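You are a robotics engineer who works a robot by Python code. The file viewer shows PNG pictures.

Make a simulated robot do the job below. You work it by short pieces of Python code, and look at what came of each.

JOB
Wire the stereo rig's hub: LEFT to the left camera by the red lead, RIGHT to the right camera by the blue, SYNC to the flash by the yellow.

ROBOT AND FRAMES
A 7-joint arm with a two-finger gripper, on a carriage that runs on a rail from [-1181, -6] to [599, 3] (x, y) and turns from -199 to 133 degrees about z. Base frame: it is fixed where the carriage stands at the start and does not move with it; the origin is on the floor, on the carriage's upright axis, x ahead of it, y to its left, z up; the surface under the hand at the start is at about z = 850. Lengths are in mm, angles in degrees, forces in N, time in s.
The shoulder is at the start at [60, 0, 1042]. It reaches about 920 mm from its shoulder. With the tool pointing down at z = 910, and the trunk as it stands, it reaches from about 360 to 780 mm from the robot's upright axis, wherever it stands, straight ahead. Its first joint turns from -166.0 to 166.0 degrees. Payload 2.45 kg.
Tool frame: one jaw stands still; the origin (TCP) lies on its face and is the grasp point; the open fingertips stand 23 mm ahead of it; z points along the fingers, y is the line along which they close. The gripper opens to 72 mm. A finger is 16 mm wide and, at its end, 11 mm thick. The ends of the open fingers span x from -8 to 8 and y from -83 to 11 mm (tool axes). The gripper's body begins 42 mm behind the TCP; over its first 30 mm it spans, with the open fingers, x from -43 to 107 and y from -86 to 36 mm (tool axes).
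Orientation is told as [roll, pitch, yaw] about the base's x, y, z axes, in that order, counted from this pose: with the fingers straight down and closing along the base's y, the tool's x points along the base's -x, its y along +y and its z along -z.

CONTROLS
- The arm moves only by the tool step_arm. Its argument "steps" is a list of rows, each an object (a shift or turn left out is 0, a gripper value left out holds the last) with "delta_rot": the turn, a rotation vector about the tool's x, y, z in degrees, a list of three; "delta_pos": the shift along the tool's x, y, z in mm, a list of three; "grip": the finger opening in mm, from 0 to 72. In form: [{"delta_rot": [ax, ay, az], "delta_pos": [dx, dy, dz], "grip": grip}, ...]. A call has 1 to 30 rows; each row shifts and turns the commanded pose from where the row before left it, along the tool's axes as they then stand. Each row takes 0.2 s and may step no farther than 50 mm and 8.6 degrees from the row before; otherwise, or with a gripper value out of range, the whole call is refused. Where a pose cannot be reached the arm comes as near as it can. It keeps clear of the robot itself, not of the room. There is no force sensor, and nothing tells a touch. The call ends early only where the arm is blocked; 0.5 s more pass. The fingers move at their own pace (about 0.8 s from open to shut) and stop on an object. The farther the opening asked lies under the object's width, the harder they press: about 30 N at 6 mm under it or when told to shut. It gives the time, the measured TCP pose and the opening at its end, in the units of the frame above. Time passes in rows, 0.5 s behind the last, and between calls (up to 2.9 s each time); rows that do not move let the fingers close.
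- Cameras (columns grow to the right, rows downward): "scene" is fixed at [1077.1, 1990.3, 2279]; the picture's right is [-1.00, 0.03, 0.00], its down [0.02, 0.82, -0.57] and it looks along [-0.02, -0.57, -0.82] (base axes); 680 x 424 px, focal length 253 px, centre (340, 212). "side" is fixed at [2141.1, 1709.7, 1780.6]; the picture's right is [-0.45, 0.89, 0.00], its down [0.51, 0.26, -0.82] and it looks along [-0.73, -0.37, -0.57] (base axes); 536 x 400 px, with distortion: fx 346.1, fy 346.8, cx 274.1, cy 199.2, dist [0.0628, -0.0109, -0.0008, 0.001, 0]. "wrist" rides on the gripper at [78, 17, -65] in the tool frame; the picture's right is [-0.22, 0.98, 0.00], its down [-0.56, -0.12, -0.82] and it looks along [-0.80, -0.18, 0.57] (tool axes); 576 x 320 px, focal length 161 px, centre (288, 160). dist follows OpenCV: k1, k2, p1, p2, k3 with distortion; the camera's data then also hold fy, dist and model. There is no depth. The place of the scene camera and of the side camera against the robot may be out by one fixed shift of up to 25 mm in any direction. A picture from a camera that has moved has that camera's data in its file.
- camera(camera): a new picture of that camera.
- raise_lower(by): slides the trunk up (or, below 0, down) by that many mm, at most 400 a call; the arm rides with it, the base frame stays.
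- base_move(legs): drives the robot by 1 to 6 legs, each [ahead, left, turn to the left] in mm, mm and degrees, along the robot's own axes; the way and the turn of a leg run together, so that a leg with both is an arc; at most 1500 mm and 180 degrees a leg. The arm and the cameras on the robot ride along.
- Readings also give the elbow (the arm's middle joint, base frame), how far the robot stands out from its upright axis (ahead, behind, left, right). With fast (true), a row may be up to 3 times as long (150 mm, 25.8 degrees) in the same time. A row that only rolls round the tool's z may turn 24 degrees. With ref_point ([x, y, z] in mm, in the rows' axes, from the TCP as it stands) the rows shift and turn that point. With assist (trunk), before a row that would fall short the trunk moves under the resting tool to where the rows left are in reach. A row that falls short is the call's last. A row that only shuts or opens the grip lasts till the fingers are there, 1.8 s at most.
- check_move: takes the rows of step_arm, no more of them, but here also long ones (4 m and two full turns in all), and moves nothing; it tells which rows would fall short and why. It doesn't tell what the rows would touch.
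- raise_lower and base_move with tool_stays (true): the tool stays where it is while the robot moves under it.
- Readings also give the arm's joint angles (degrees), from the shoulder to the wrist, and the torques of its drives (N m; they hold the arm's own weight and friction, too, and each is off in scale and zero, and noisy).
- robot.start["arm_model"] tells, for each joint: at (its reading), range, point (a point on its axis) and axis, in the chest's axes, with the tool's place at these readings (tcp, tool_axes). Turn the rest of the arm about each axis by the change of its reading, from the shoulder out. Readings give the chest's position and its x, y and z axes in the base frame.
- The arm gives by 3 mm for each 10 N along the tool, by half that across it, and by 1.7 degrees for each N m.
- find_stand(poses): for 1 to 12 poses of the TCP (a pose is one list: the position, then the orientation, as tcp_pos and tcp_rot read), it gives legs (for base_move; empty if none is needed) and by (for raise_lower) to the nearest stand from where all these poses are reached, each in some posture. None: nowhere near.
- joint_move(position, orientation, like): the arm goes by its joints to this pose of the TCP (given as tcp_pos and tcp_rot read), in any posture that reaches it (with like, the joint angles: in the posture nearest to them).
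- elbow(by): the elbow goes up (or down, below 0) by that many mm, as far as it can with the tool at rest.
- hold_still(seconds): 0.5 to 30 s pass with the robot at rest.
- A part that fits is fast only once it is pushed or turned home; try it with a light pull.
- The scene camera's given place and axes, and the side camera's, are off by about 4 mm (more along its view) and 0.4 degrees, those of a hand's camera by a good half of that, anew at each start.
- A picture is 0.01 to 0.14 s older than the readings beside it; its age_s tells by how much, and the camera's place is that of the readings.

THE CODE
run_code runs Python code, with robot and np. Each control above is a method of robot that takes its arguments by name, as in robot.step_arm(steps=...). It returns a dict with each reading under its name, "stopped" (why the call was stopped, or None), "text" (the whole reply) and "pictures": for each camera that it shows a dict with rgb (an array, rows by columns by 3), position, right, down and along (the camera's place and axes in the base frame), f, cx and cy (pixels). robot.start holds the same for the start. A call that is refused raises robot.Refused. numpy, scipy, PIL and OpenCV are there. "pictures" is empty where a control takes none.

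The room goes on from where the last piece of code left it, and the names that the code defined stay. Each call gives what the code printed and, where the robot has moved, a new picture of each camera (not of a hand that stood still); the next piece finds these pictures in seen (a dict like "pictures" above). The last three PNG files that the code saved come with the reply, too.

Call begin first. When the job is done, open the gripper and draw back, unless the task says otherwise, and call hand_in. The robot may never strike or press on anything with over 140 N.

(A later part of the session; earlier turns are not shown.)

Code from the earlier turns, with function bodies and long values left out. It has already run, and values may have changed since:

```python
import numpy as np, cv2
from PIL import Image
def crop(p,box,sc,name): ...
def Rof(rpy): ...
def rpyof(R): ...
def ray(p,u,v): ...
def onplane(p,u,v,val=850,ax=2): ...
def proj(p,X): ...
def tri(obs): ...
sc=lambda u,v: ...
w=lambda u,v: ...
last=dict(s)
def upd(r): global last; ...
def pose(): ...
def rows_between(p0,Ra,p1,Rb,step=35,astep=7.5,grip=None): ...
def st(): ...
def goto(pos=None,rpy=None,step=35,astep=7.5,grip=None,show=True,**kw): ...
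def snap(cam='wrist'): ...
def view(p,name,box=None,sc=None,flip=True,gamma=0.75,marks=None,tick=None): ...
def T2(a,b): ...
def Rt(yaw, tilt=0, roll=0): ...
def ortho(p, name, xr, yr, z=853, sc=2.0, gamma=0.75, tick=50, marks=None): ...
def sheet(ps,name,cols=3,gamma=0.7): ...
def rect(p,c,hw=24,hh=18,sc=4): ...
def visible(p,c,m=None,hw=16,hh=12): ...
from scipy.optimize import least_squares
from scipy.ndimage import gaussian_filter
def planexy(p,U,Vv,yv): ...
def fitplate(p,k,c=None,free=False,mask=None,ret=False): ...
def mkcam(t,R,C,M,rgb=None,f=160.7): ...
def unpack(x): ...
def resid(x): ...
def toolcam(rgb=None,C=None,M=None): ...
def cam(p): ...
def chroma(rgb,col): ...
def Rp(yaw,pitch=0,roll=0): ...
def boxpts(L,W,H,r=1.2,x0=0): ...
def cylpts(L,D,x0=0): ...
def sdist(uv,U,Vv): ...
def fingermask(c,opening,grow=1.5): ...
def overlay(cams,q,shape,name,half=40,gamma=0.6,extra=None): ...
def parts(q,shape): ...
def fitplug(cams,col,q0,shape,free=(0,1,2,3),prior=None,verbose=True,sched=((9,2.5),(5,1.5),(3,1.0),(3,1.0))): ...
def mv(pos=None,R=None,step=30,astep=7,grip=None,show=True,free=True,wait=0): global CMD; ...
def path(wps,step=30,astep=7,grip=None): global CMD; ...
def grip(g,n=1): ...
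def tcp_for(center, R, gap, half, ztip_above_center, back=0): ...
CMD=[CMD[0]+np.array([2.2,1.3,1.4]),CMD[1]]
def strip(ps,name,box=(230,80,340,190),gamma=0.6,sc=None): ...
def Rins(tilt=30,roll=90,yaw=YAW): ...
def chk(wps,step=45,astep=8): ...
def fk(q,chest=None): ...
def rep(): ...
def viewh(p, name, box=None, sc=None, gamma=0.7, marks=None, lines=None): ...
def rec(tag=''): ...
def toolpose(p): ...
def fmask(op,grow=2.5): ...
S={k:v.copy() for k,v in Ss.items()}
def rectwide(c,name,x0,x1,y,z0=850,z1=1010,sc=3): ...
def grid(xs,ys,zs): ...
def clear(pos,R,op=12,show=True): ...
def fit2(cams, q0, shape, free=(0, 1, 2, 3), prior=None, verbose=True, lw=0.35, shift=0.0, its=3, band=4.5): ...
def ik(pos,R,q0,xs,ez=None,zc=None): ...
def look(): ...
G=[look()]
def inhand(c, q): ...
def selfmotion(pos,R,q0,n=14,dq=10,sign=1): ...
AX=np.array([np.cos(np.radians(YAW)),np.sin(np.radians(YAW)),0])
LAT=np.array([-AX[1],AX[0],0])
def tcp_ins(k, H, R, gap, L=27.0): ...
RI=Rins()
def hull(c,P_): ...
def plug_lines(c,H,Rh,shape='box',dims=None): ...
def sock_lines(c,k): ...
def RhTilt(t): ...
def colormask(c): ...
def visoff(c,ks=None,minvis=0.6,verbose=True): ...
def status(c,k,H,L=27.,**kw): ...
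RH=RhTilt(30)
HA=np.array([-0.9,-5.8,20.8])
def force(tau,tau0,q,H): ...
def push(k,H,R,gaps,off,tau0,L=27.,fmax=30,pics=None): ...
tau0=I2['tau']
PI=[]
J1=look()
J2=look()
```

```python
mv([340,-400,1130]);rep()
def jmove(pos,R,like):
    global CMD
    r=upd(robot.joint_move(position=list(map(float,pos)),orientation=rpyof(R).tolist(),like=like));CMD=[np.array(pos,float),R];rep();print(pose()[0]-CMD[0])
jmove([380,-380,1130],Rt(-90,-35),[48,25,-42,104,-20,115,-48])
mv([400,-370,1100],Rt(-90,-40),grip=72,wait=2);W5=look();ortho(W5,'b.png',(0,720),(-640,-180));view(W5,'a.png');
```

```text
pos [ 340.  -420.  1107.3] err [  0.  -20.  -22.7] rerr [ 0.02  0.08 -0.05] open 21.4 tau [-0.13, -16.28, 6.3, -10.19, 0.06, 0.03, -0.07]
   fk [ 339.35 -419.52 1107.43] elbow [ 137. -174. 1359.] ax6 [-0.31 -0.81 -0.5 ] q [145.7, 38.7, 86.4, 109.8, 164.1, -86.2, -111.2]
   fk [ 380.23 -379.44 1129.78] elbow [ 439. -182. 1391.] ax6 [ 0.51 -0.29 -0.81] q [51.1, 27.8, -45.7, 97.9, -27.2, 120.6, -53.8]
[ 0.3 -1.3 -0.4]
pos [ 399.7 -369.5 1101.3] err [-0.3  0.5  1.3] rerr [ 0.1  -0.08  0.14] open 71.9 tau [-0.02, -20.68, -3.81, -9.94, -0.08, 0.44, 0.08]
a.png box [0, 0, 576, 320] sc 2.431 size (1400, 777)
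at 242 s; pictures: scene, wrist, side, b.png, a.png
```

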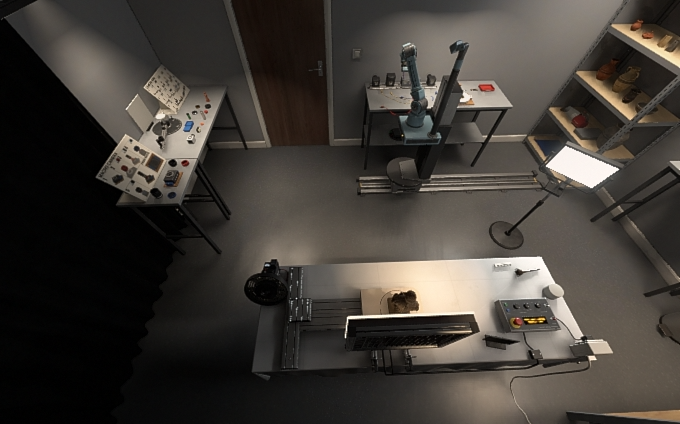

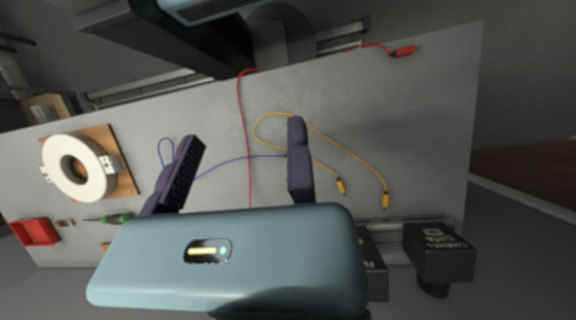

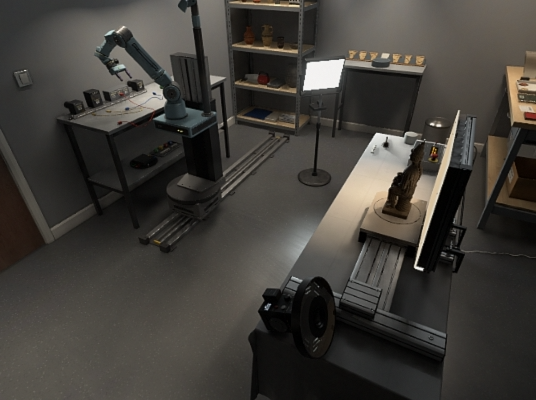

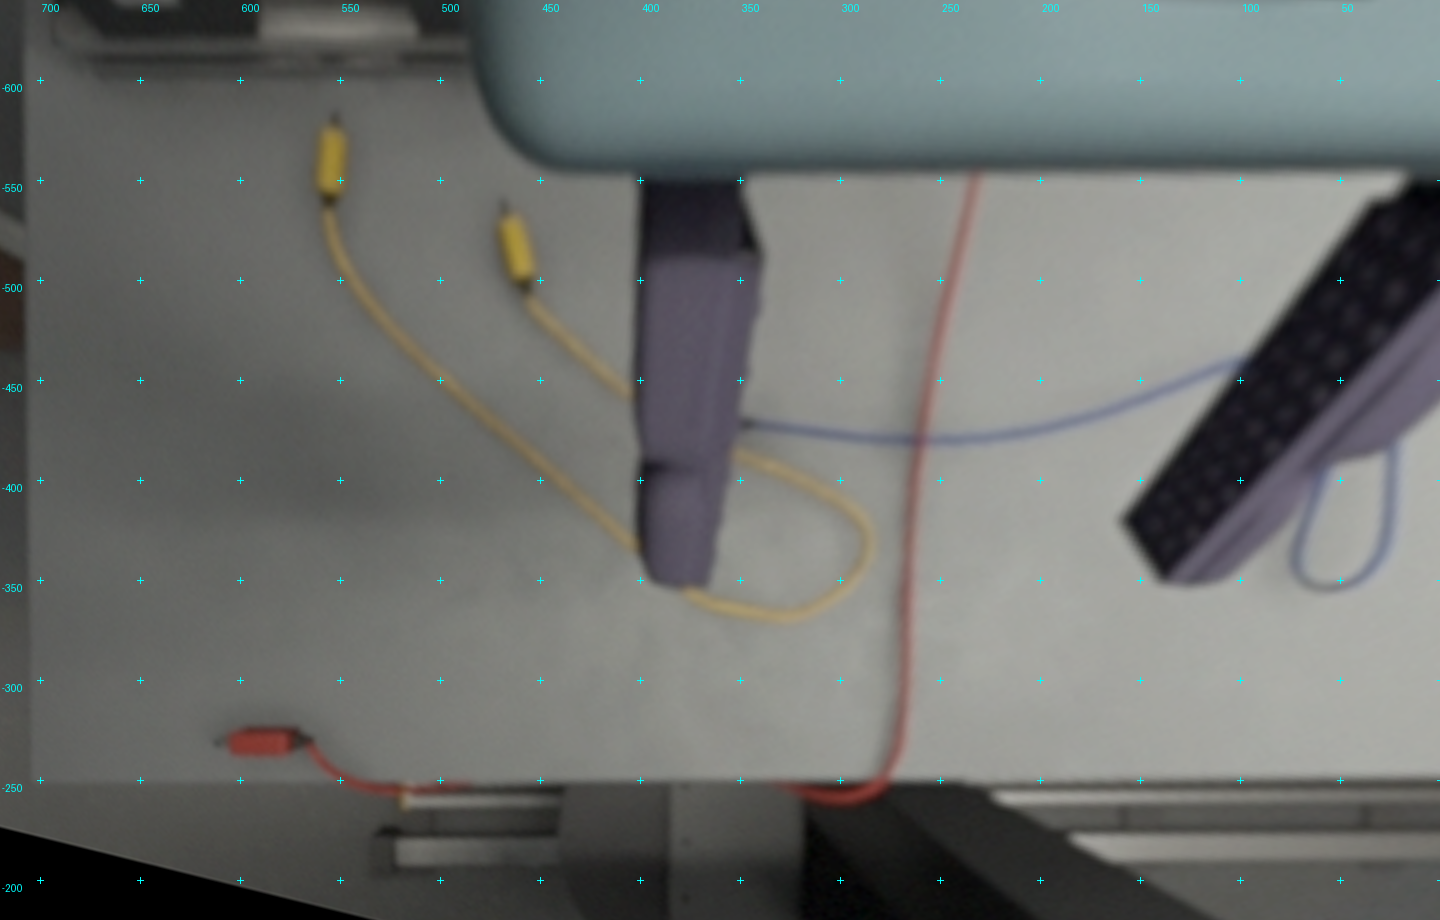

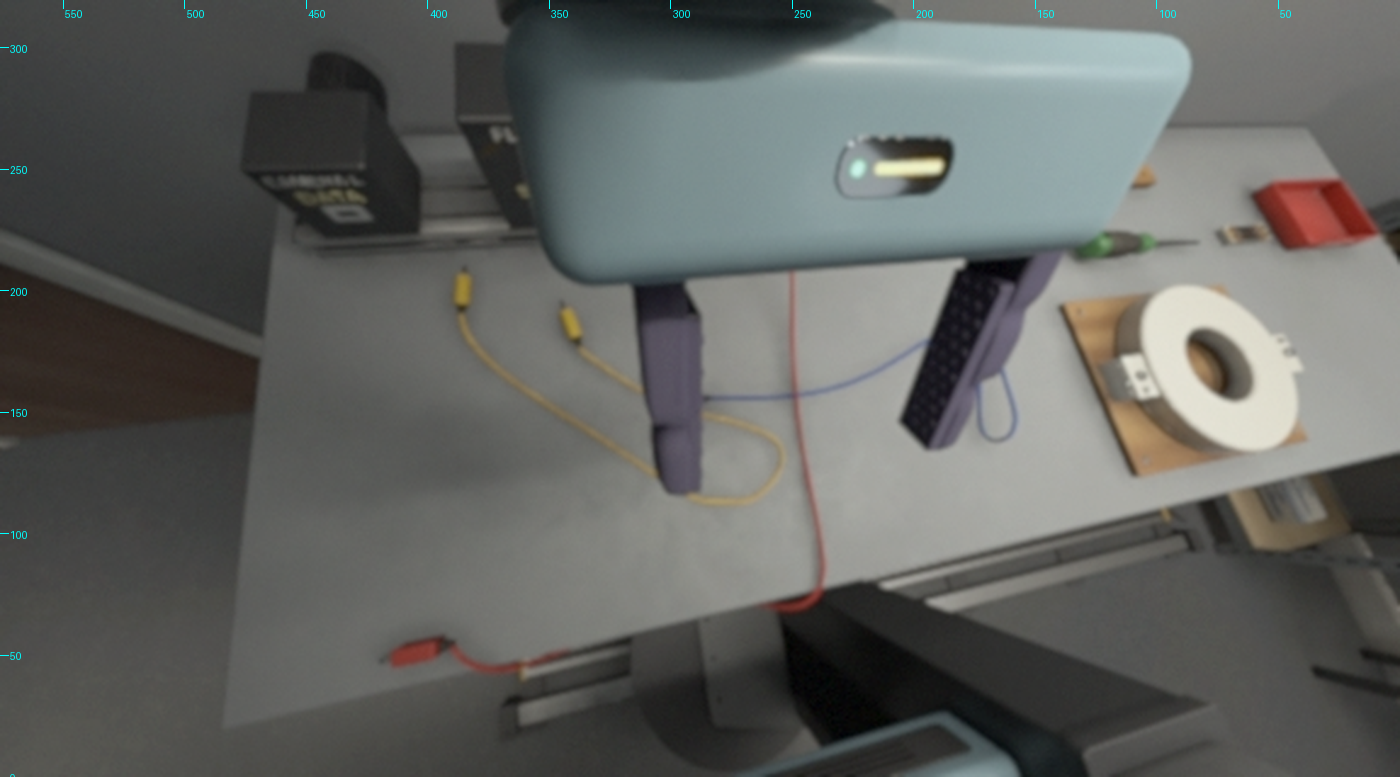

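```python
_mv=mv
def mv(pos=None,R=None,free=True,**kw):
    global CMD
    tgt=CMD[0].copy() if pos is None else np.array(pos,float)
    r=_mv(pos,R,free=free,**kw)
    if free and np.linalg.norm(pose()[0]-tgt)>5:
        print(r['text']);CMD=list(pose());raise RuntimeError('fell short')
    return r
_path=path
def path(wps,**kw):
    global CMD
    _path(wps,**kw)
    if np.linalg.norm(pose()[0]-CMD[0])>5:
        print(last['text']);CMD=list(pose());raise RuntimeError('fell short')
def base_to(x):
    r=upd(robot.base_move(legs=[[float(x-last['robot x, y, heading'][0]),0,0]],tool_stays=True));rep();print('base',last['robot x, y, heading'],pose()[0]-CMD[0])
path([([520,-350,1020],Rt(-60,-10))],grip=30);base_to(140)
mv([590,-285,925],Rt(-50,0));RB1=look()
R=Rt(0,30);pg=tcp_for([585.4,-271,858.4],R,1.2,5.5,-2.2,0.5)
mv(pg+[0,0,35],R,grip=24);RB2=look();mv(pg+[0,0,18]);RB3=look();rep()
cs=[RB1,RB2,RB3]
qB=fit2(cs,[585.4,-271,858.4,0,0,90,27.5,16.5,11],'box',free=(0,1,2,3,4,5),shift=0.15);overlay(cs,qB,'box','a.png')
qB=fit2(cs,[585.4,-271,858.4,0,0,90,27.5,16.5,11],'box',free=(0,1,3),shift=0.15);overlay(cs,qB,'box','b.png')
```

```text
pos [ 518.1 -349.4 1018.2] err [-1.9  0.6 -1.8] rerr [ 0.05 -0.09 -0.32] open 29.8 q [27.1, 26.8, -43.9, 116.0, 2.3, 65.7, -40.3]
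   fk [ 516.22 -349.62 1018.85] elbow [ 428. -113. 1360.] ax6 [ 0.82  0.05 -0.57] q [20.3, 35.1, -40.3, 100.9, 3.9, 75.4, -32.0]
base [138.4, -0.3, -0.1] [-3.8  1.5 -1.5]
pos [ 586.8 -285.3  923. ] err [-3.2 -0.3 -2. ] rerr [0.01 0.14 0.1 ] open 29.8 tau [-0.82, -23.05, -3.65, -7.96, 0.14, 0.15, -0.01]
pos [ 570.6 -265.   910.2] err [-2.8  -0.7  -0.92] rerr [-0.26 -0.2  -0.25] open 23.5 tau [-0.03, -20.27, 5.15, -6.78, -0.04, 0.1, -0.09]
pos [ 573.4 -263.5  894. ] err [ 0.    0.8  -0.12] rerr [-0.12 -0.16 -0.25] open 23.5 tau [-0.2, -21.46, 5.13, -5.57, -0.24, 0.02, 0.08]
   fk [ 571.1  -263.8   892.93] elbow [ 297. -283. 1319.] ax6 [ 1.    0.07 -0.  ] q [75.1, 43.4, 41.7, 129.6, 42.2, -10.1, -85.4]
fit2 [ 583.81 -271.13  860.07   -0.38   -0.5    88.76   27.5    16.5    11.  ] rms 0.088 shifts [[-0.1, 0.6], [-0.5, -0.3], [0.1, 0.0]]
fit2 [ 585.66 -271.48  858.4    -0.1     0.     90.     27.5    16.5    11.  ] rms 0.089 shifts [[-1.6, 0.3], [-0.4, 0.5], [0.1, 1.2]]
at 252 s; pictures: scene, wrist, side, a.png, b.png
```

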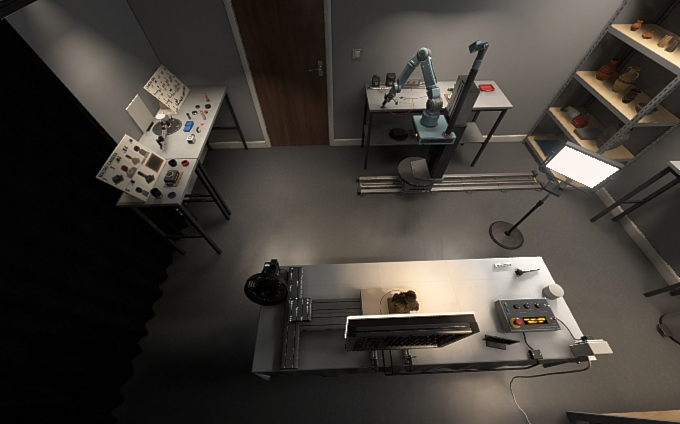

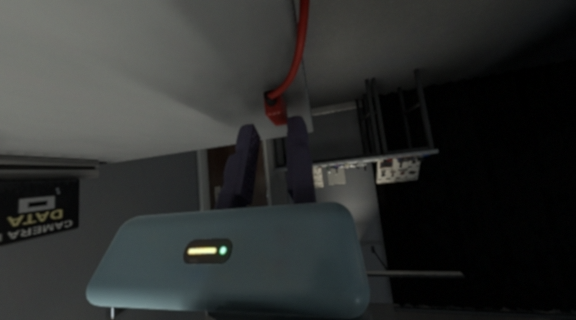

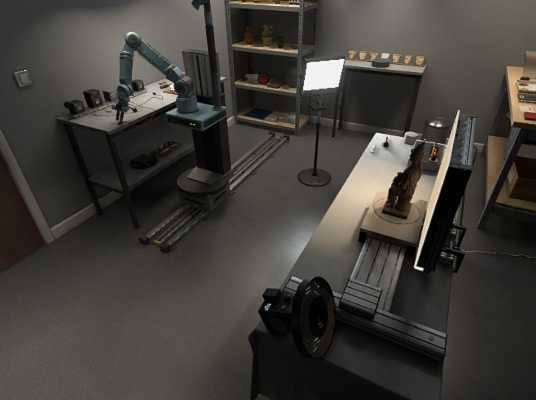

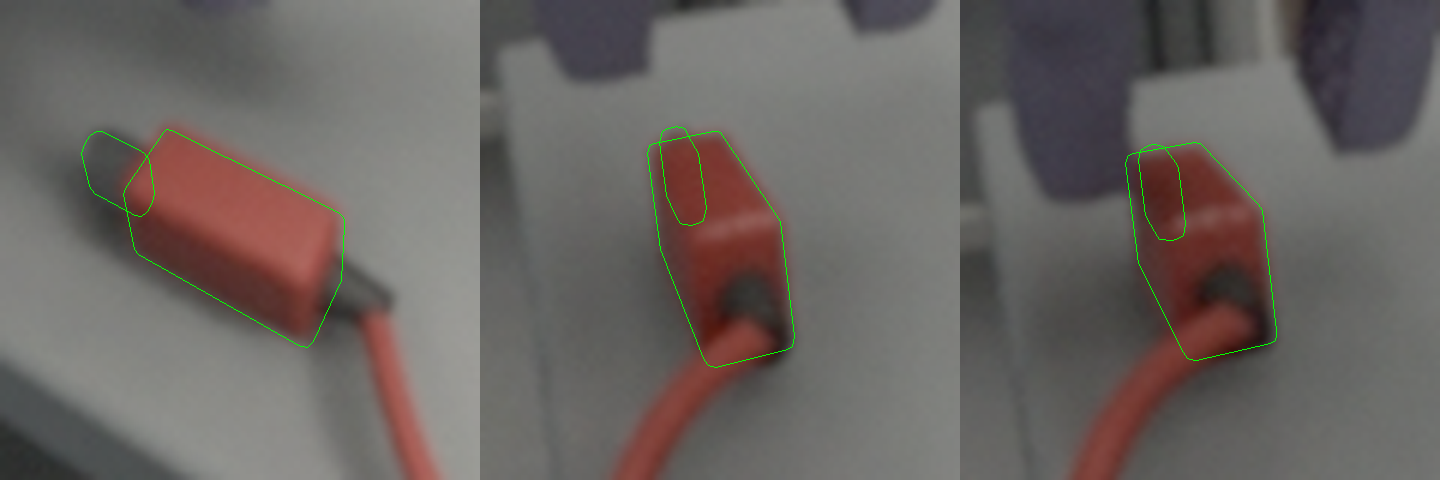

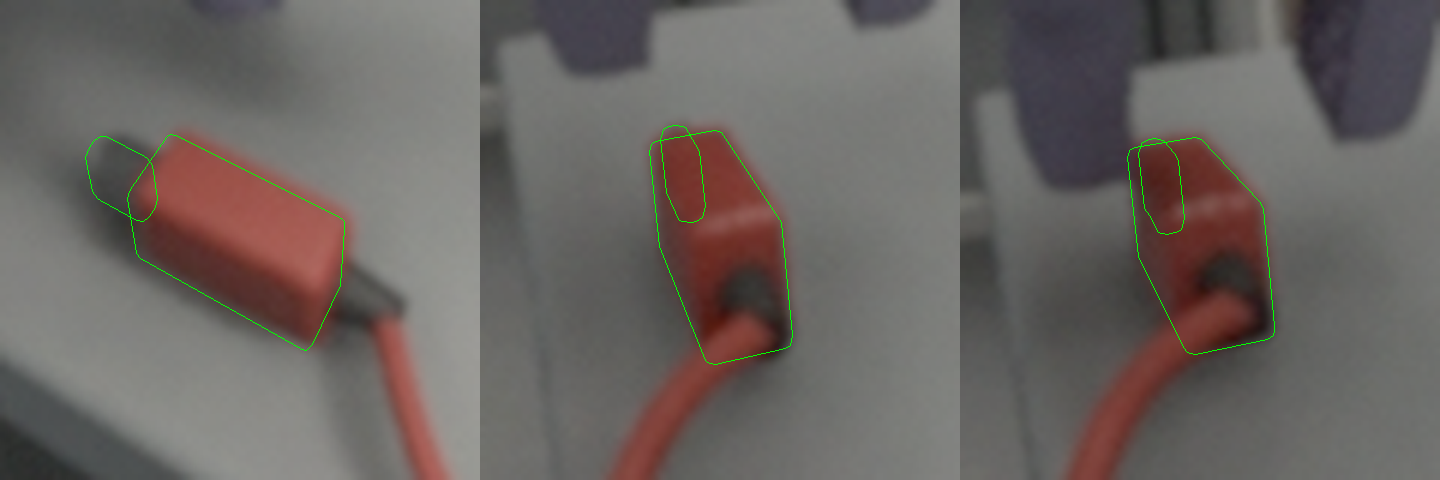

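```python
def sync(cs_):
    # set the tracked pose from the last looks (pairs of look and the pose then commanded)
    global CMD
    e=np.mean([c['t']-p for c,p in cs_],0);print('sync',e);CMD[0]=CMD[0]+e
def creep(tgts,R,step=6):
    out=[]
    for p in tgts:
        mv(p,R,step=step,free=False,show=False);out.append((look(),np.array(p,float)))
    return out
pc=np.array([585.0,-271.3,858.4]);pg=tcp_for(pc,R,1.2,5.5,-2.2,0.5)
sync(creep([pg+[0,0,16],pg+[0,0,13],pg+[0,0,10]],R))
G2=[c for c,p in creep([pg+[0,0,4],pg],R)]
grip(0,2);G2.append(look())
for c in G2: print(c['t'],c['fk'][0],c['tau'])
mv(CMD[0]+[0,0,20],step=7);G2.append(look());print(inhand(G2[2],np.array([*pc,0,0,90])))
strip([G[3],G[4],G2[2],G2[3]],'a.png',(255,105,305,155))
```

```text
sync [-2.7   0.69 -1.04]
opening 11.0 [573.8, -264.8, 876.2]
[ 573.67 -265.45  880.15] [ 572.18 -265.14  879.6 ] [  0.09 -21.61   5.24  -5.79   0.    -0.05  -0.15]
[ 572.31 -264.29  875.44] [ 571.87 -265.14  875.35] [  0.62 -21.73   5.27  -4.87  -0.07  -0.07  -0.07]
[ 572.81 -264.81  875.87] [ 572.38 -264.5   875.95] [ -0.08 -21.92   5.36  -4.99  -0.06   0.02  -0.11]
pos [ 573.6 -264.6  895.9] err [ 0.6   0.   -0.22] rerr [-0.17 -0.2  -0.3 ] open 11.0 tau [-0.48, -21.88, 4.83, -6.18, 0.11, 0.16, -0.06]
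(array([-1.76, -6.39, 21.26]), array([[-0.86, -0.5 , -0.  ],
       [ 0.  , -0.  , -1.  ],
       [ 0.5 , -0.86,  0.  ]]))
at 256 s; pictures: scene, wrist, side, a.png
```

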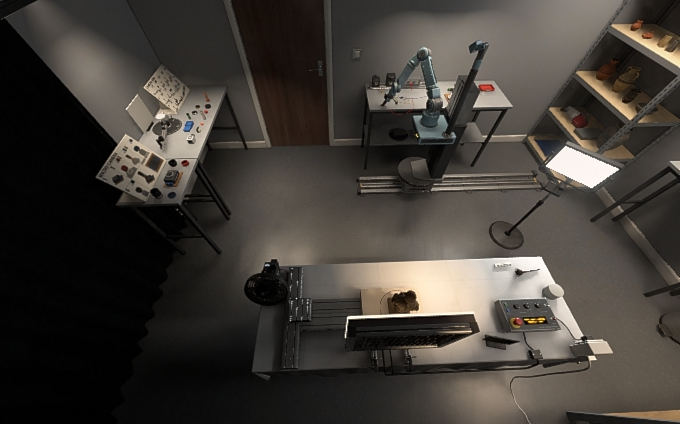

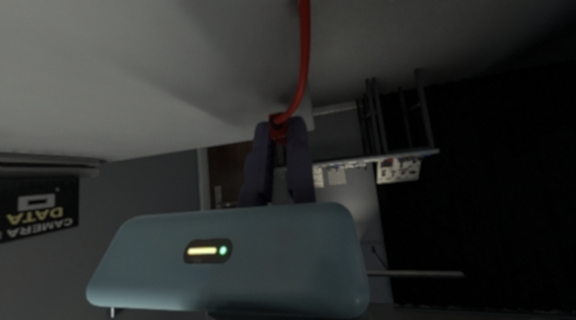

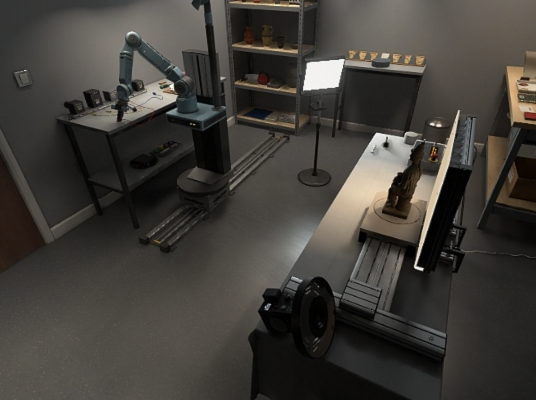

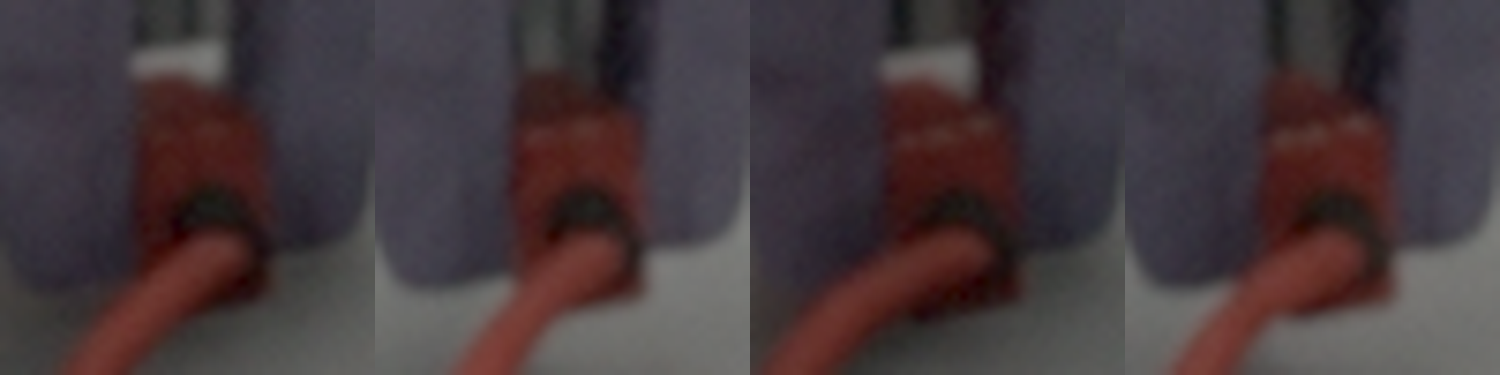

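```python
HB=HA+np.array([0.5,0,0.866])*0.25+np.array([-0.866,0,0.5])*0.5
path([([565,-268,950],None),([550,-330,1000],Rt(-25,25))],step=20);rep()
path([([530,-400,1025],Rt(-55,25)),([515,-470,1030],Rt(-90,30))],step=20,astep=5);rep()
view(snap('side'),'a.png',(55,30,205,140),flip=False)
base_to(380);base_to(585)
view(snap('scene'),'b.png',(340,30,460,125),flip=False);
```

```text
pos [ 550.1 -329.8 1000. ] err [0.1 0.2 0. ] rerr [-0.12 -0.05  0.06] open 11.0 q [45.1, 22.5, -1.1, 121.6, 32.8, 17.7, -60.2]
   fk [ 550.29 -329.38  999.8 ] elbow [ 329. -135. 1404.] ax6 [ 0.99  0.01 -0.14] q [45.1, 22.5, -1.1, 121.6, 32.8, 17.7, -60.2]
pos [ 515.7 -468.5 1030.7] err [0.7 1.5 0.7] rerr [0.1  0.09 0.15] open 11.0 q [12.9, 40.6, -55.1, 103.6, 25.4, 32.0, 1.6]
   fk [ 513.99 -469.27 1030.01] elbow [ 462.  -94. 1338.] ax6 [ 0.87 -0.23 -0.45] q [12.9, 40.6, -55.1, 103.6, 25.4, 32.0, 1.6]
a.png box [55, 30, 205, 140] sc 9.091 size (1363, 1000)
   fk [ 515.53 -470.3  1030.03] elbow [ 527. -145. 1414.] ax6 [ 0.79 -0.56 -0.25] q [51.4, 20.3, -32.6, 124.4, 31.3, 11.9, -25.4]
base [375.7, 1.4, 0.2] [ 0.5  0.7 -1.8]
   fk [ 517.74 -470.05 1027.93] elbow [ 596. -160. 1414.] ax6 [ 0.38 -0.92 -0.05] q [106.7, 19.4, -2.5, 121.7, 40.5, 17.0, -65.0]
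base [589.9, -0.8, 0.1] [ 2.1  1.4 -0.8]
b.png box [340, 30, 460, 125] sc 10.526 size (1263, 1000)
at 272 s; pictures: scene, wrist, side, a.png, b.png
```

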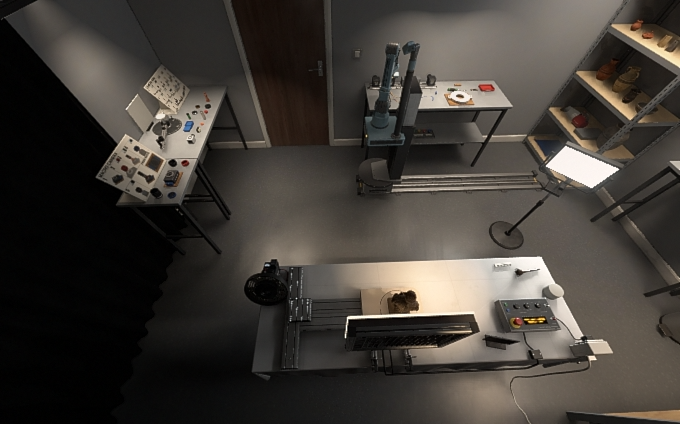

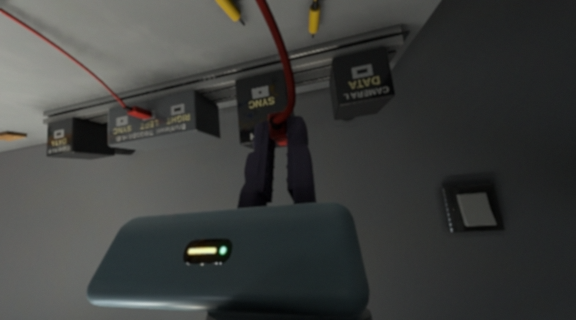

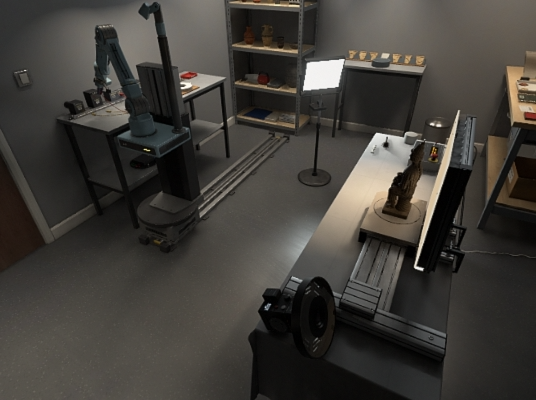

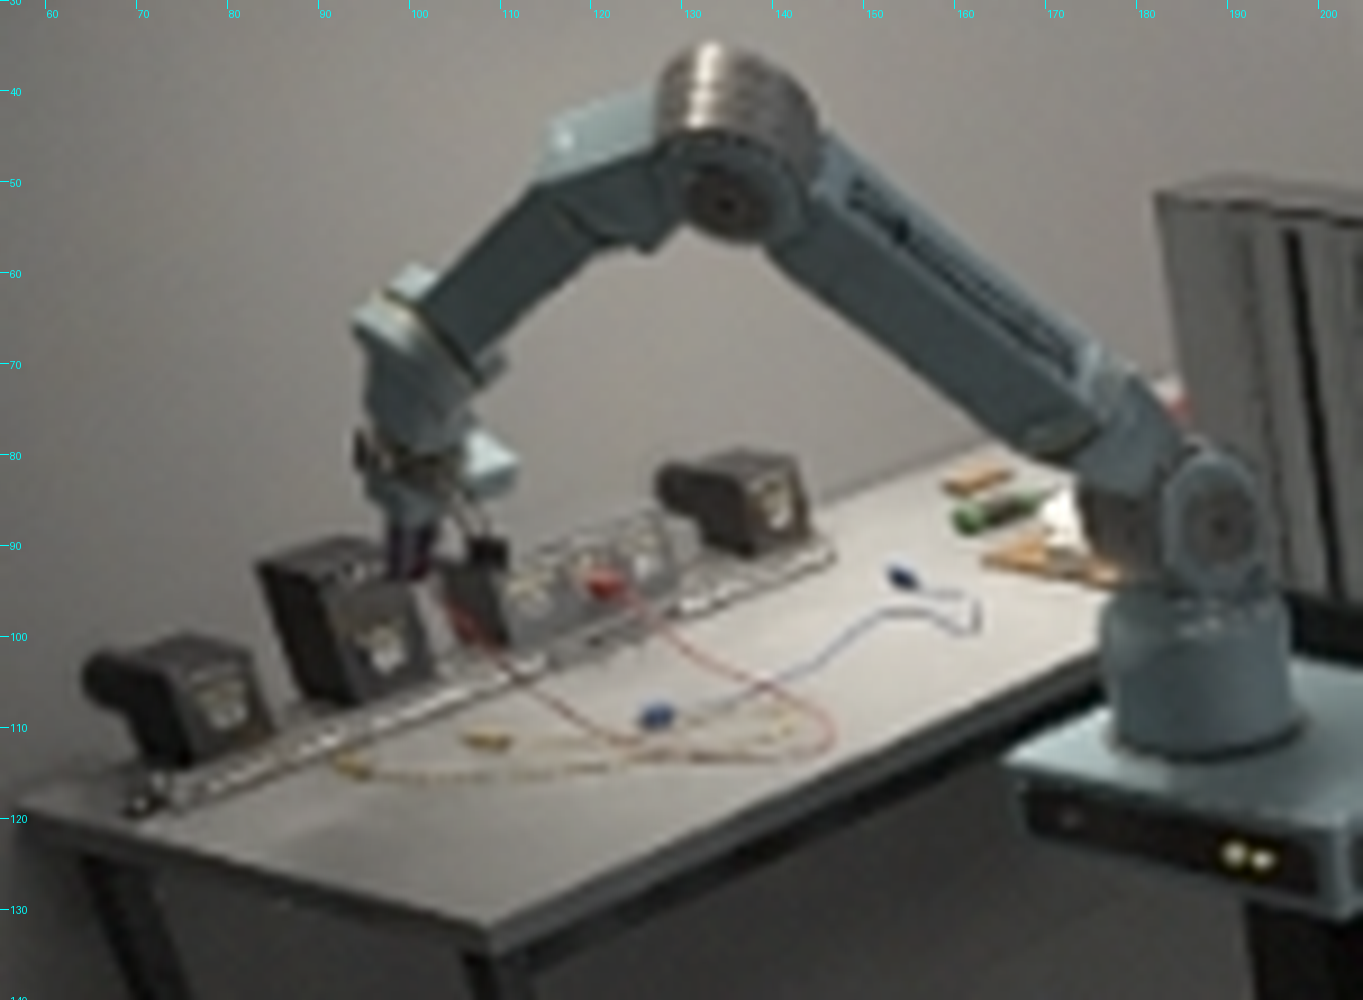

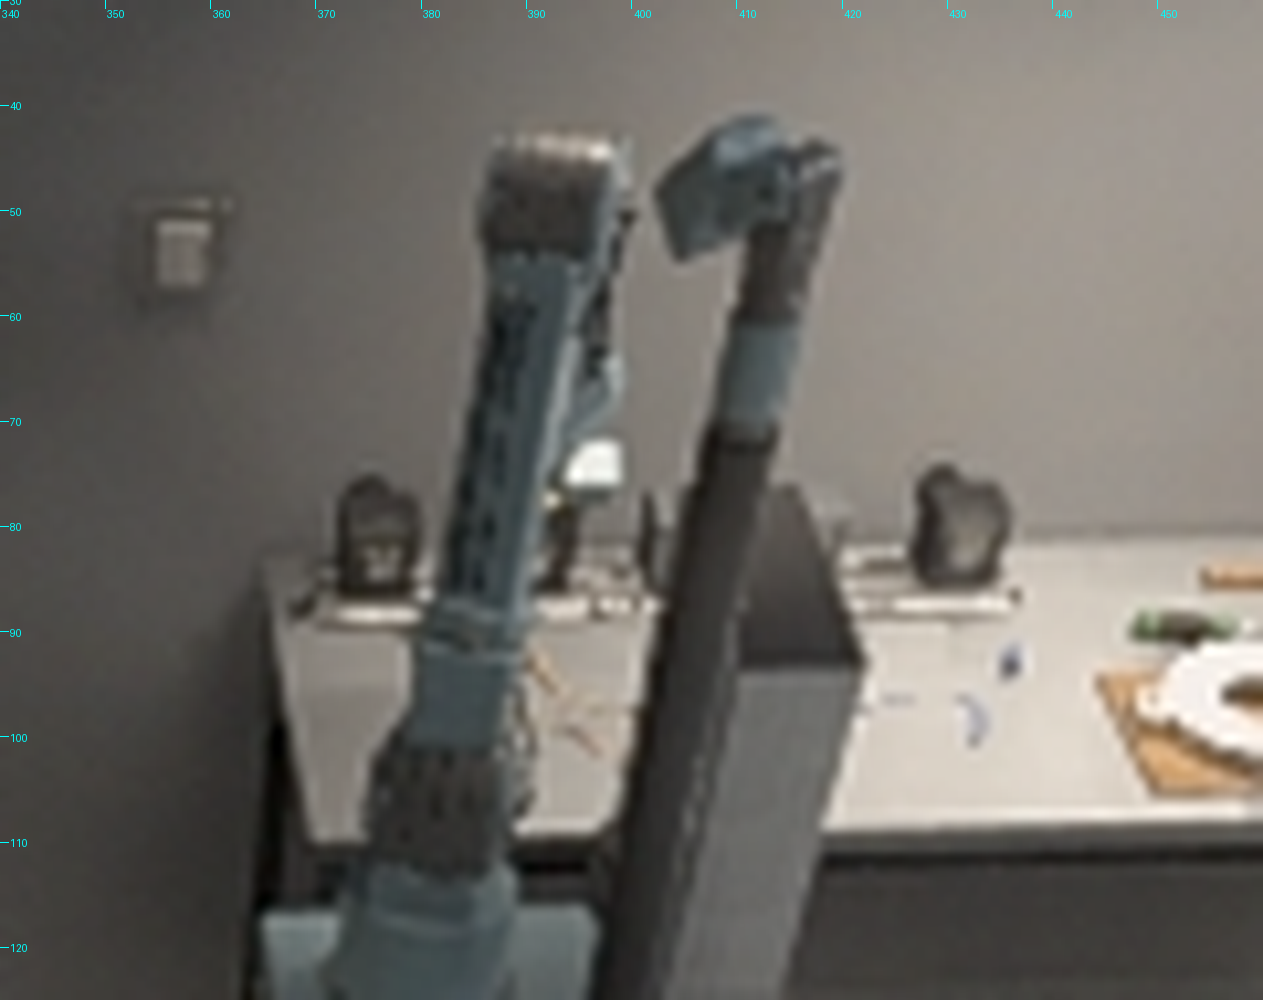

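```python
def rollup(pos,rolls=(15,30,45,60,75,90),tilt=30,zmin=1080):
    for rl in rolls:
        mv(pos,Rins(tilt,rl),astep=5,show=False);print(rl,end='');rep()
        if last['elbow'][2]<zmin: break
rollup([515,-470,1030])
```

```text
15   fk [ 516.22 -470.2  1028.  ] elbow [ 652. -171. 1412.] ax6 [ 0.51 -0.82 -0.24] q [82.7, 20.3, -24.9, 124.1, 30.0, 6.3, -50.7]
30   fk [ 517.53 -470.23 1029.62] elbow [ 729. -188. 1394.] ax6 [ 0.48 -0.78 -0.41] q [58.8, 26.8, -48.8, 126.6, 29.3, -2.3, -45.3]
45   fk [ 515.57 -469.44 1028.74] elbow [ 806. -208. 1353.] ax6 [ 0.36 -0.76 -0.54] q [45.6, 37.9, -62.9, 128.4, 33.2, -8.9, -43.7]
60   fk [ 516.23 -469.63 1028.18] elbow [ 874. -226. 1292.] ax6 [ 0.21 -0.75 -0.63] q [38.9, 50.5, -70.3, 130.0, 37.7, -15.7, -41.7]
75   fk [ 516.34 -470.7  1027.96] elbow [ 930. -241. 1206.] ax6 [ 0.03 -0.74 -0.68] q [35.1, 65.1, -75.8, 130.5, 42.8, -19.5, -40.7]
90   fk [ 515.   -470.54 1029.23] elbow [ 961. -248. 1105.] ax6 [-0.14 -0.73 -0.66] q [33.3, 80.4, -80.3, 130.6, 48.5, -22.0, -40.0]
at 279 s; pictures: scene, wrist, side
```

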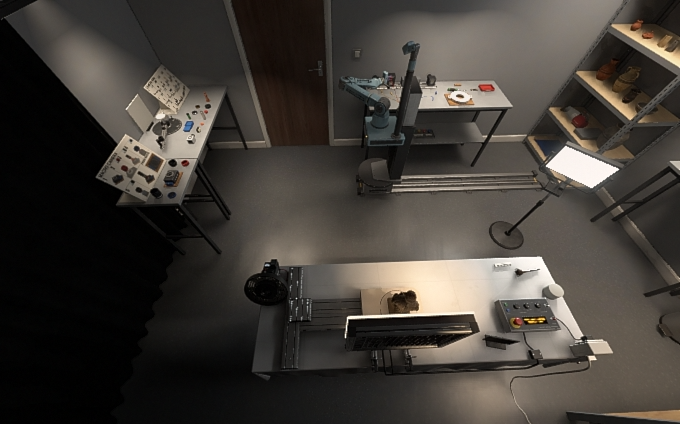

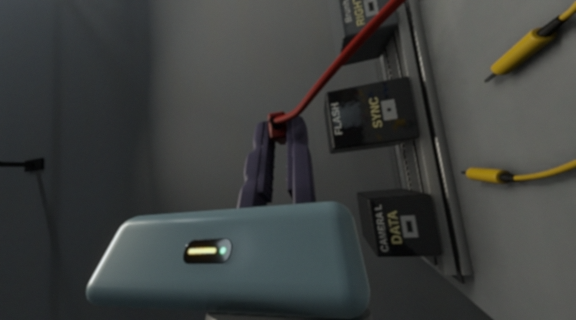

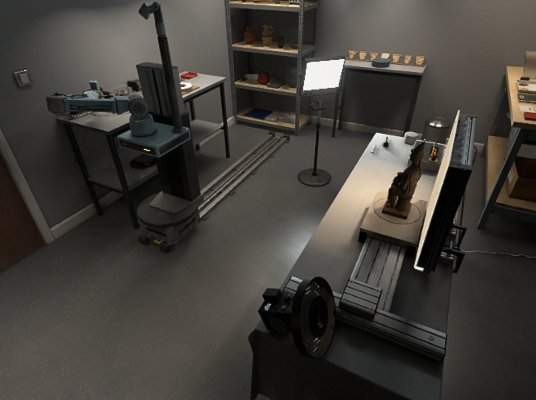

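```python
r=upd(robot.elbow(by=120));rep()
clear(tcp_ins('camL',HB,RI,1),RI)
mv(tcp_ins('camL',HB,RI,70)+[-20,0,90],RI,step=20);rep()
K=creep([tcp_ins('camL',HB,RI,40)+[0,0,45],tcp_ins('camL',HB,RI,28)+[0,0,36],tcp_ins('camL',HB,RI,20)+[0,0,30]],RI,step=15);rep()
for c,p in K: status(c,'camL',HB);print(c['t']-p)
I1=K[-1][0];viewh(I1,'a.png',(250,80,370,180),lines=plug_lines(I1,HB,RH)+sock_lines(I1,'camL'));
```

```text
fk [ 515.3  -470.86 1029.  ] elbow [ 902. -257. 1225.] ax6 [-0.03 -0.92 -0.38] q [40.1, 60.9, -63.0, 130.6, 75.6, -45.9, -63.8]
clear [('wrist', 'table', 10.1), ('fingers', 'camL', 7.7), ('fingers', 'rail', 14.6)]
pos [ 608.4 -501.3  994. ] err [-0.75  0.45 -1.43] rerr [-0.04 -0.14  0.36] open 11.0 tau [0.13, -23.05, -8.72, -3.38, -0.01, -0.58, -0.05]
   fk [ 609.33 -501.54  994.38] elbow [ 954. -223. 1185.] ax6 [ 0.01 -1.   -0.06] q [31.3, 66.8, -59.9, 121.2, 103.2, -42.9, -86.0]
   fk [ 629.2  -551.64  934.55] elbow [ 947. -257. 1134.] ax6 [ 0.01 -1.    0.04] q [36.4, 73.9, -54.0, 108.3, 114.9, -46.5, -92.6]
   plate camL vis 1.0 off [-0.57  0.09] e 0.056
lat,up,gap: read [-0.98 44.08 40.38] vis [-0.41 43.99 40.38] fk [-0.48 44.23 40.57] cmd [ 0.04 29.96 19.92] tau [ -0.13 -25.4   -9.5   -2.39  -0.05  -0.58  -0.06]
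[-1.02  0.45 -0.88]
   plate camL vis 1.0 off [0.16 0.44] e 0.047
lat,up,gap: read [ 0.23 35.52 27.75] vis [ 0.07 35.08 27.75] fk [ 0.52 35.14 27.7 ] cmd [ 0.08 29.97 19.86] tau [  0.35 -25.12  -9.72  -2.84  -0.11  -0.6   -0.04]
[ 0.15 -0.12 -0.45]
   plate camL vis 1.0 off [-0.29  0.85] e 0.047
lat,up,gap: read [-0.95 29.58 19.92] vis [-0.67 28.73 19.92] fk [-0.18 29.08 20.  ] cmd [ 0.07 29.96 19.88] tau [ -0.66 -26.08  -9.43  -2.82  -0.13  -0.62  -0.06]
[-1.02  0.03 -0.38]
at 284 s; pictures: scene, wrist, side, a.png
```

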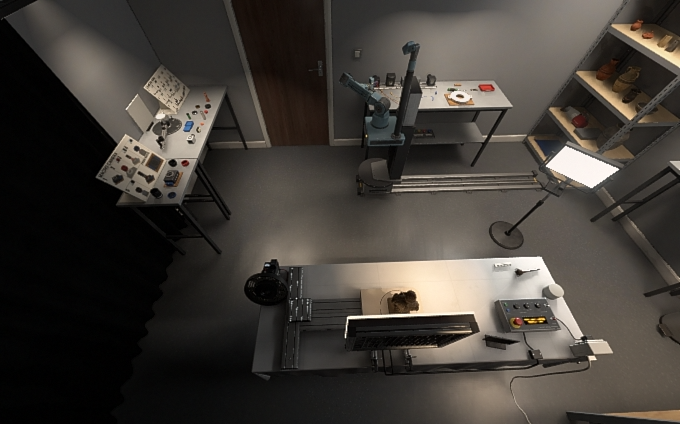

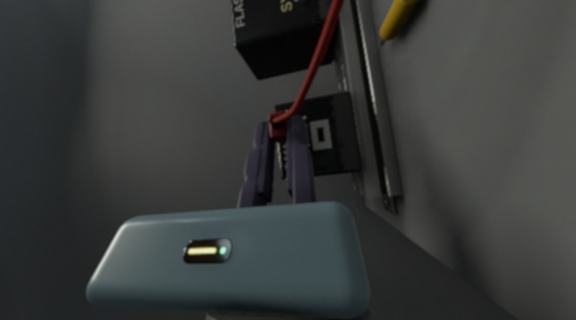

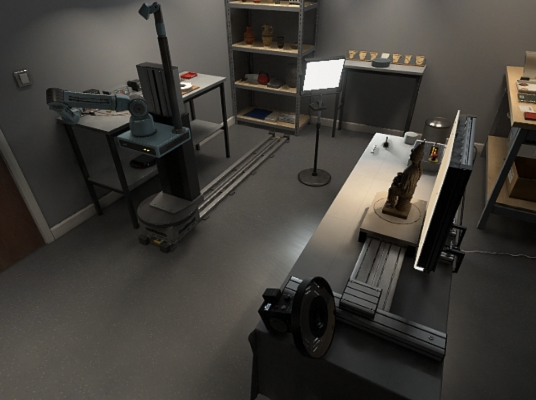

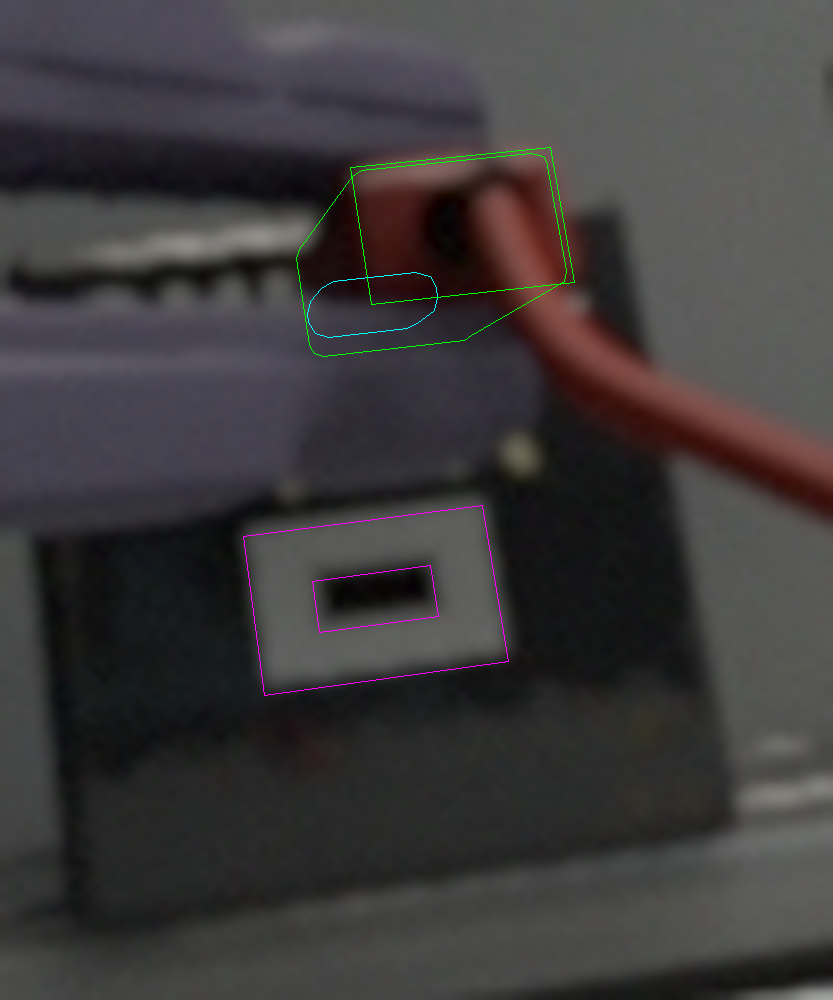

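```python
from scipy.ndimage import map_coordinates
def refcam(c,k):
    o=visoff(c,[k],verbose=False);d=dict(c);d['position']=c['position']-[o[0],0,o[1]];d['t']=c['t']-[o[0],0,o[1]];return d
def tmpl(c,refs,k,xr=(-37,37),zr=(-31,44),verbose=True):
    Pn=S[k]+grid(np.arange(*xr,0.7),(0,),np.arange(*zr,0.7))
    def prep(c):
        g=np.log(c['rgb'].astype(float).mean(-1)+15);m=fmask(c['open'],3.5)|((chroma(c['rgb'],'red')>0.3)|(chroma(c['rgb'],'blue')>0.3)|(chroma(c['rgb'],'yellow')>0.75))
        m=cv2.dilate(m.astype(np.uint8),np.ones((5,5),np.uint8))>0;w=(~m).astype(float)
        return gaussian_filter(g,0.5)-gaussian_filter(g*w,2.5)/(gaussian_filter(w,2.5)+1e-6),m
    smp=lambda a,uv,o=1:map_coordinates(a,[uv[:,1]-.5,uv[:,0]-.5],order=o,cval=1.)
    g,m=prep(c);D=[]
    for r_ in refs:
        gr,mr=prep(r_);uv=proj(r_,Pn);ok=(smp(mr.astype(float),uv)<0.01)&(smp(m.astype(float),proj(c,Pn))<0.01);D.append((Pn[ok],smp(gr,uv[ok],3)))
    P_=np.vstack([d[0] for d in D]);y=np.concatenate([d[1] for d in D])
    o=least_squares(lambda x:smp(g,proj(c,P_+[x[0],0,x[1]]),3)*x[2]-y,[0,0,1.],loss='soft_l1',f_scale=0.05)
    if verbose: print('   tmpl',o.x,len(y),'corr',round(np.corrcoef(o.fun+y,y)[0,1],2))
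    return o.x[:2]
REF={'camL':[refcam(K[1][0],'camL'),refcam(K[2][0],'camL')]}
def stat2(c,k,H,L=27.,verbose=True,**kw):
    o=tmpl(c,REF[k],k,verbose=verbose,**kw);f=lambda t:(lambda d:np.array([d@LAT,d[2],-(d@AX)-L/2]))(t+c['Rt']@H-S[k])
    print('lat,up,gap: read',f(c['t']),'tmpl',f(c['t']-[o[0],0,o[1]]),'fk',f(c['fk'][0]),'cmd',f(CMD[0]));return f(c['t']-[o[0],0,o[1]])
off=np.array([0.35,1.1])
for g,dz in((20,14),(18,0),(14,0)):
    mv(tcp_ins('camL',HB,RI,g)+LAT*off[0]+[0,0,off[1]+dz],RI,step=6,free=False,show=False);I2=look();stat2(I2,'camL',HB)
rep();viewh(I2,'a.png',(240,80,340,180),lines=plug_lines(I2,HB,RH)+sock_lines(I2,'camL'));
```

```text
tmpl [-0.32 -0.    0.66] 7619 corr 0.78
lat,up,gap: read [-0.21 14.69 19.46] tmpl [ 0.11 14.69 19.46] fk [ 0.   14.83 19.13] cmd [ 0.37 15.18 20.  ]
   tmpl [ 0.22 -0.21  0.68] 3584 corr 0.83
lat,up,gap: read [ 0.74  0.45 17.93] tmpl [ 0.52  0.66 17.93] fk [ 1.04  0.65 17.64] cmd [ 0.38  1.18 17.99]
   tmpl [ 0.11 -0.5   0.67] 3590 corr 0.81
lat,up,gap: read [ 0.05  0.03 14.08] tmpl [-0.06  0.53 14.08] fk [-0.44  0.05 13.79] cmd [ 0.36  1.12 14.  ]
   fk [ 629.04 -557.96  905.46] elbow [ 945. -267. 1109.] ax6 [ 0.   -1.    0.03] q [37.9, 77.3, -52.1, 105.2, 117.7, -48.0, -92.2]
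at 287 s; pictures: scene, wrist, side, a.png
```

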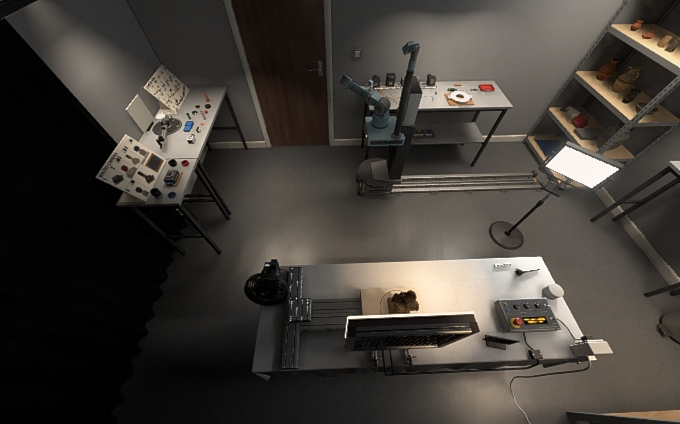

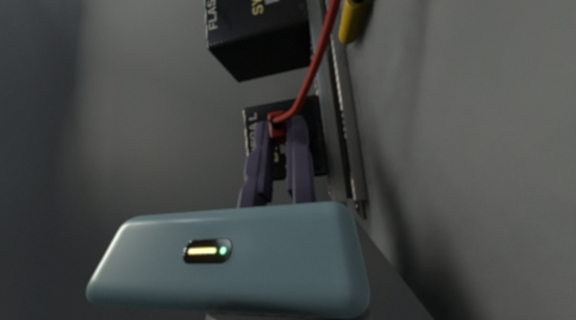

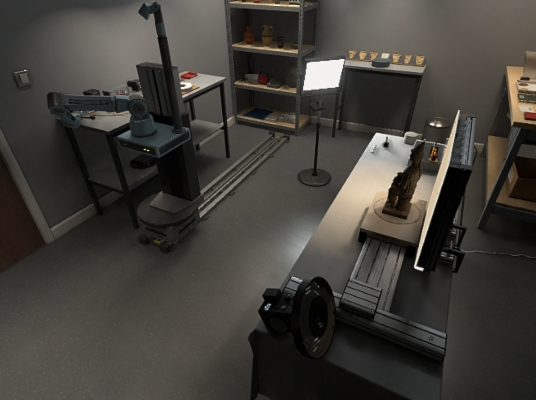

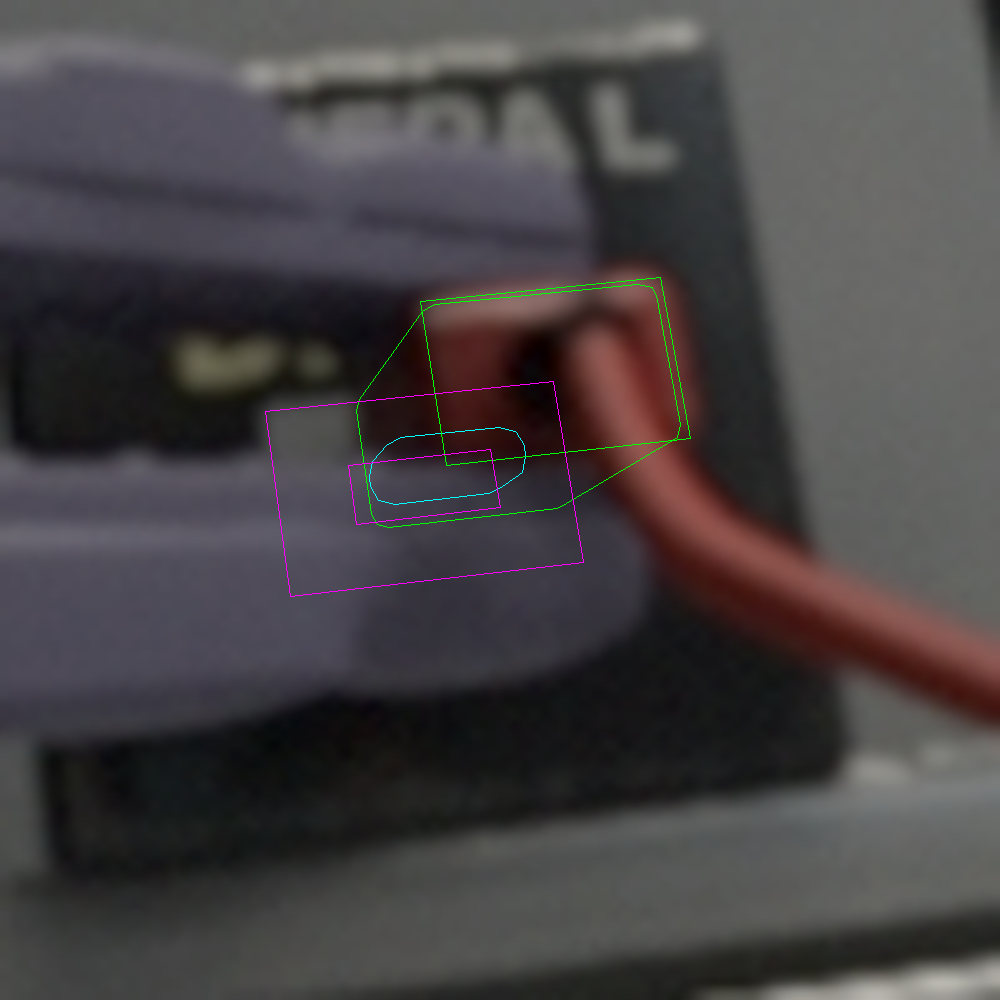

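```python
tau0=I2['tau'];PI=[]
c=push('camL',HB,RI,[12,10,8,6,4,2,0.5,-1,-2.5,-4],(0.3,0.8),tau0,pics=PI,fmax=24)
Image.fromarray(np.hstack([viewh(p,None,(255,100,315,160),5) for p in PI[::2]])).save('a.png')
```

```text
cmd gap 12 read [ 0.64  0.21 12.1 ] vis None fk [ 1.33 -0.03 11.62] F lat,up,push [-0.9 -0.3  0.6] open 11.0
cmd gap 10 read [-0.03  0.48  9.92] vis None fk [-0.6   0.46  9.96] F lat,up,push [-0.7 -1.7  0.9] open 11.0
cmd gap 8 read [ 0.36 -0.17  9.07] vis None fk [-0.41  0.65  8.89] F lat,up,push [-0.5 -3.4  2.3] open 11.0
cmd gap 6 read [-0.26  0.17  7.97] vis None fk [-0.13  0.25  8.03] F lat,up,push [ 0.1 -2.8  5.5] open 11.0
cmd gap 4 read [-0.14  0.45  6.11] vis None fk [ 0.76 -0.07  6.7 ] F lat,up,push [-1.1 -2.2  8.1] open 11.0
cmd gap 2 read [-0.13 -0.5   6.21] vis None fk [0.15 1.73 6.06] F lat,up,push [-0.7 -2.5 10.9] open 11.0
cmd gap 0.5 read [ 0.52 -0.06  4.51] vis None fk [0.05 1.58 5.47] F lat,up,push [-0.7 -0.5 13.6] open 11.0
cmd gap -1 read [0.15 0.56 3.77] vis None fk [0.47 1.45 3.57] F lat,up,push [-1.  -2.6 10.8] open 11.0
cmd gap -2.5 read [0.42 0.6  1.67] vis None fk [0.73 1.31 1.85] F lat,up,push [-1.6 -0.8 11.7] open 11.0
cmd gap -4 read [0.41 0.66 1.39] vis None fk [0.9  1.51 1.07] F lat,up,push [-2.3 -2.6 16. ] open 11.0
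at 292 s; pictures: scene, wrist, side, a.png
```

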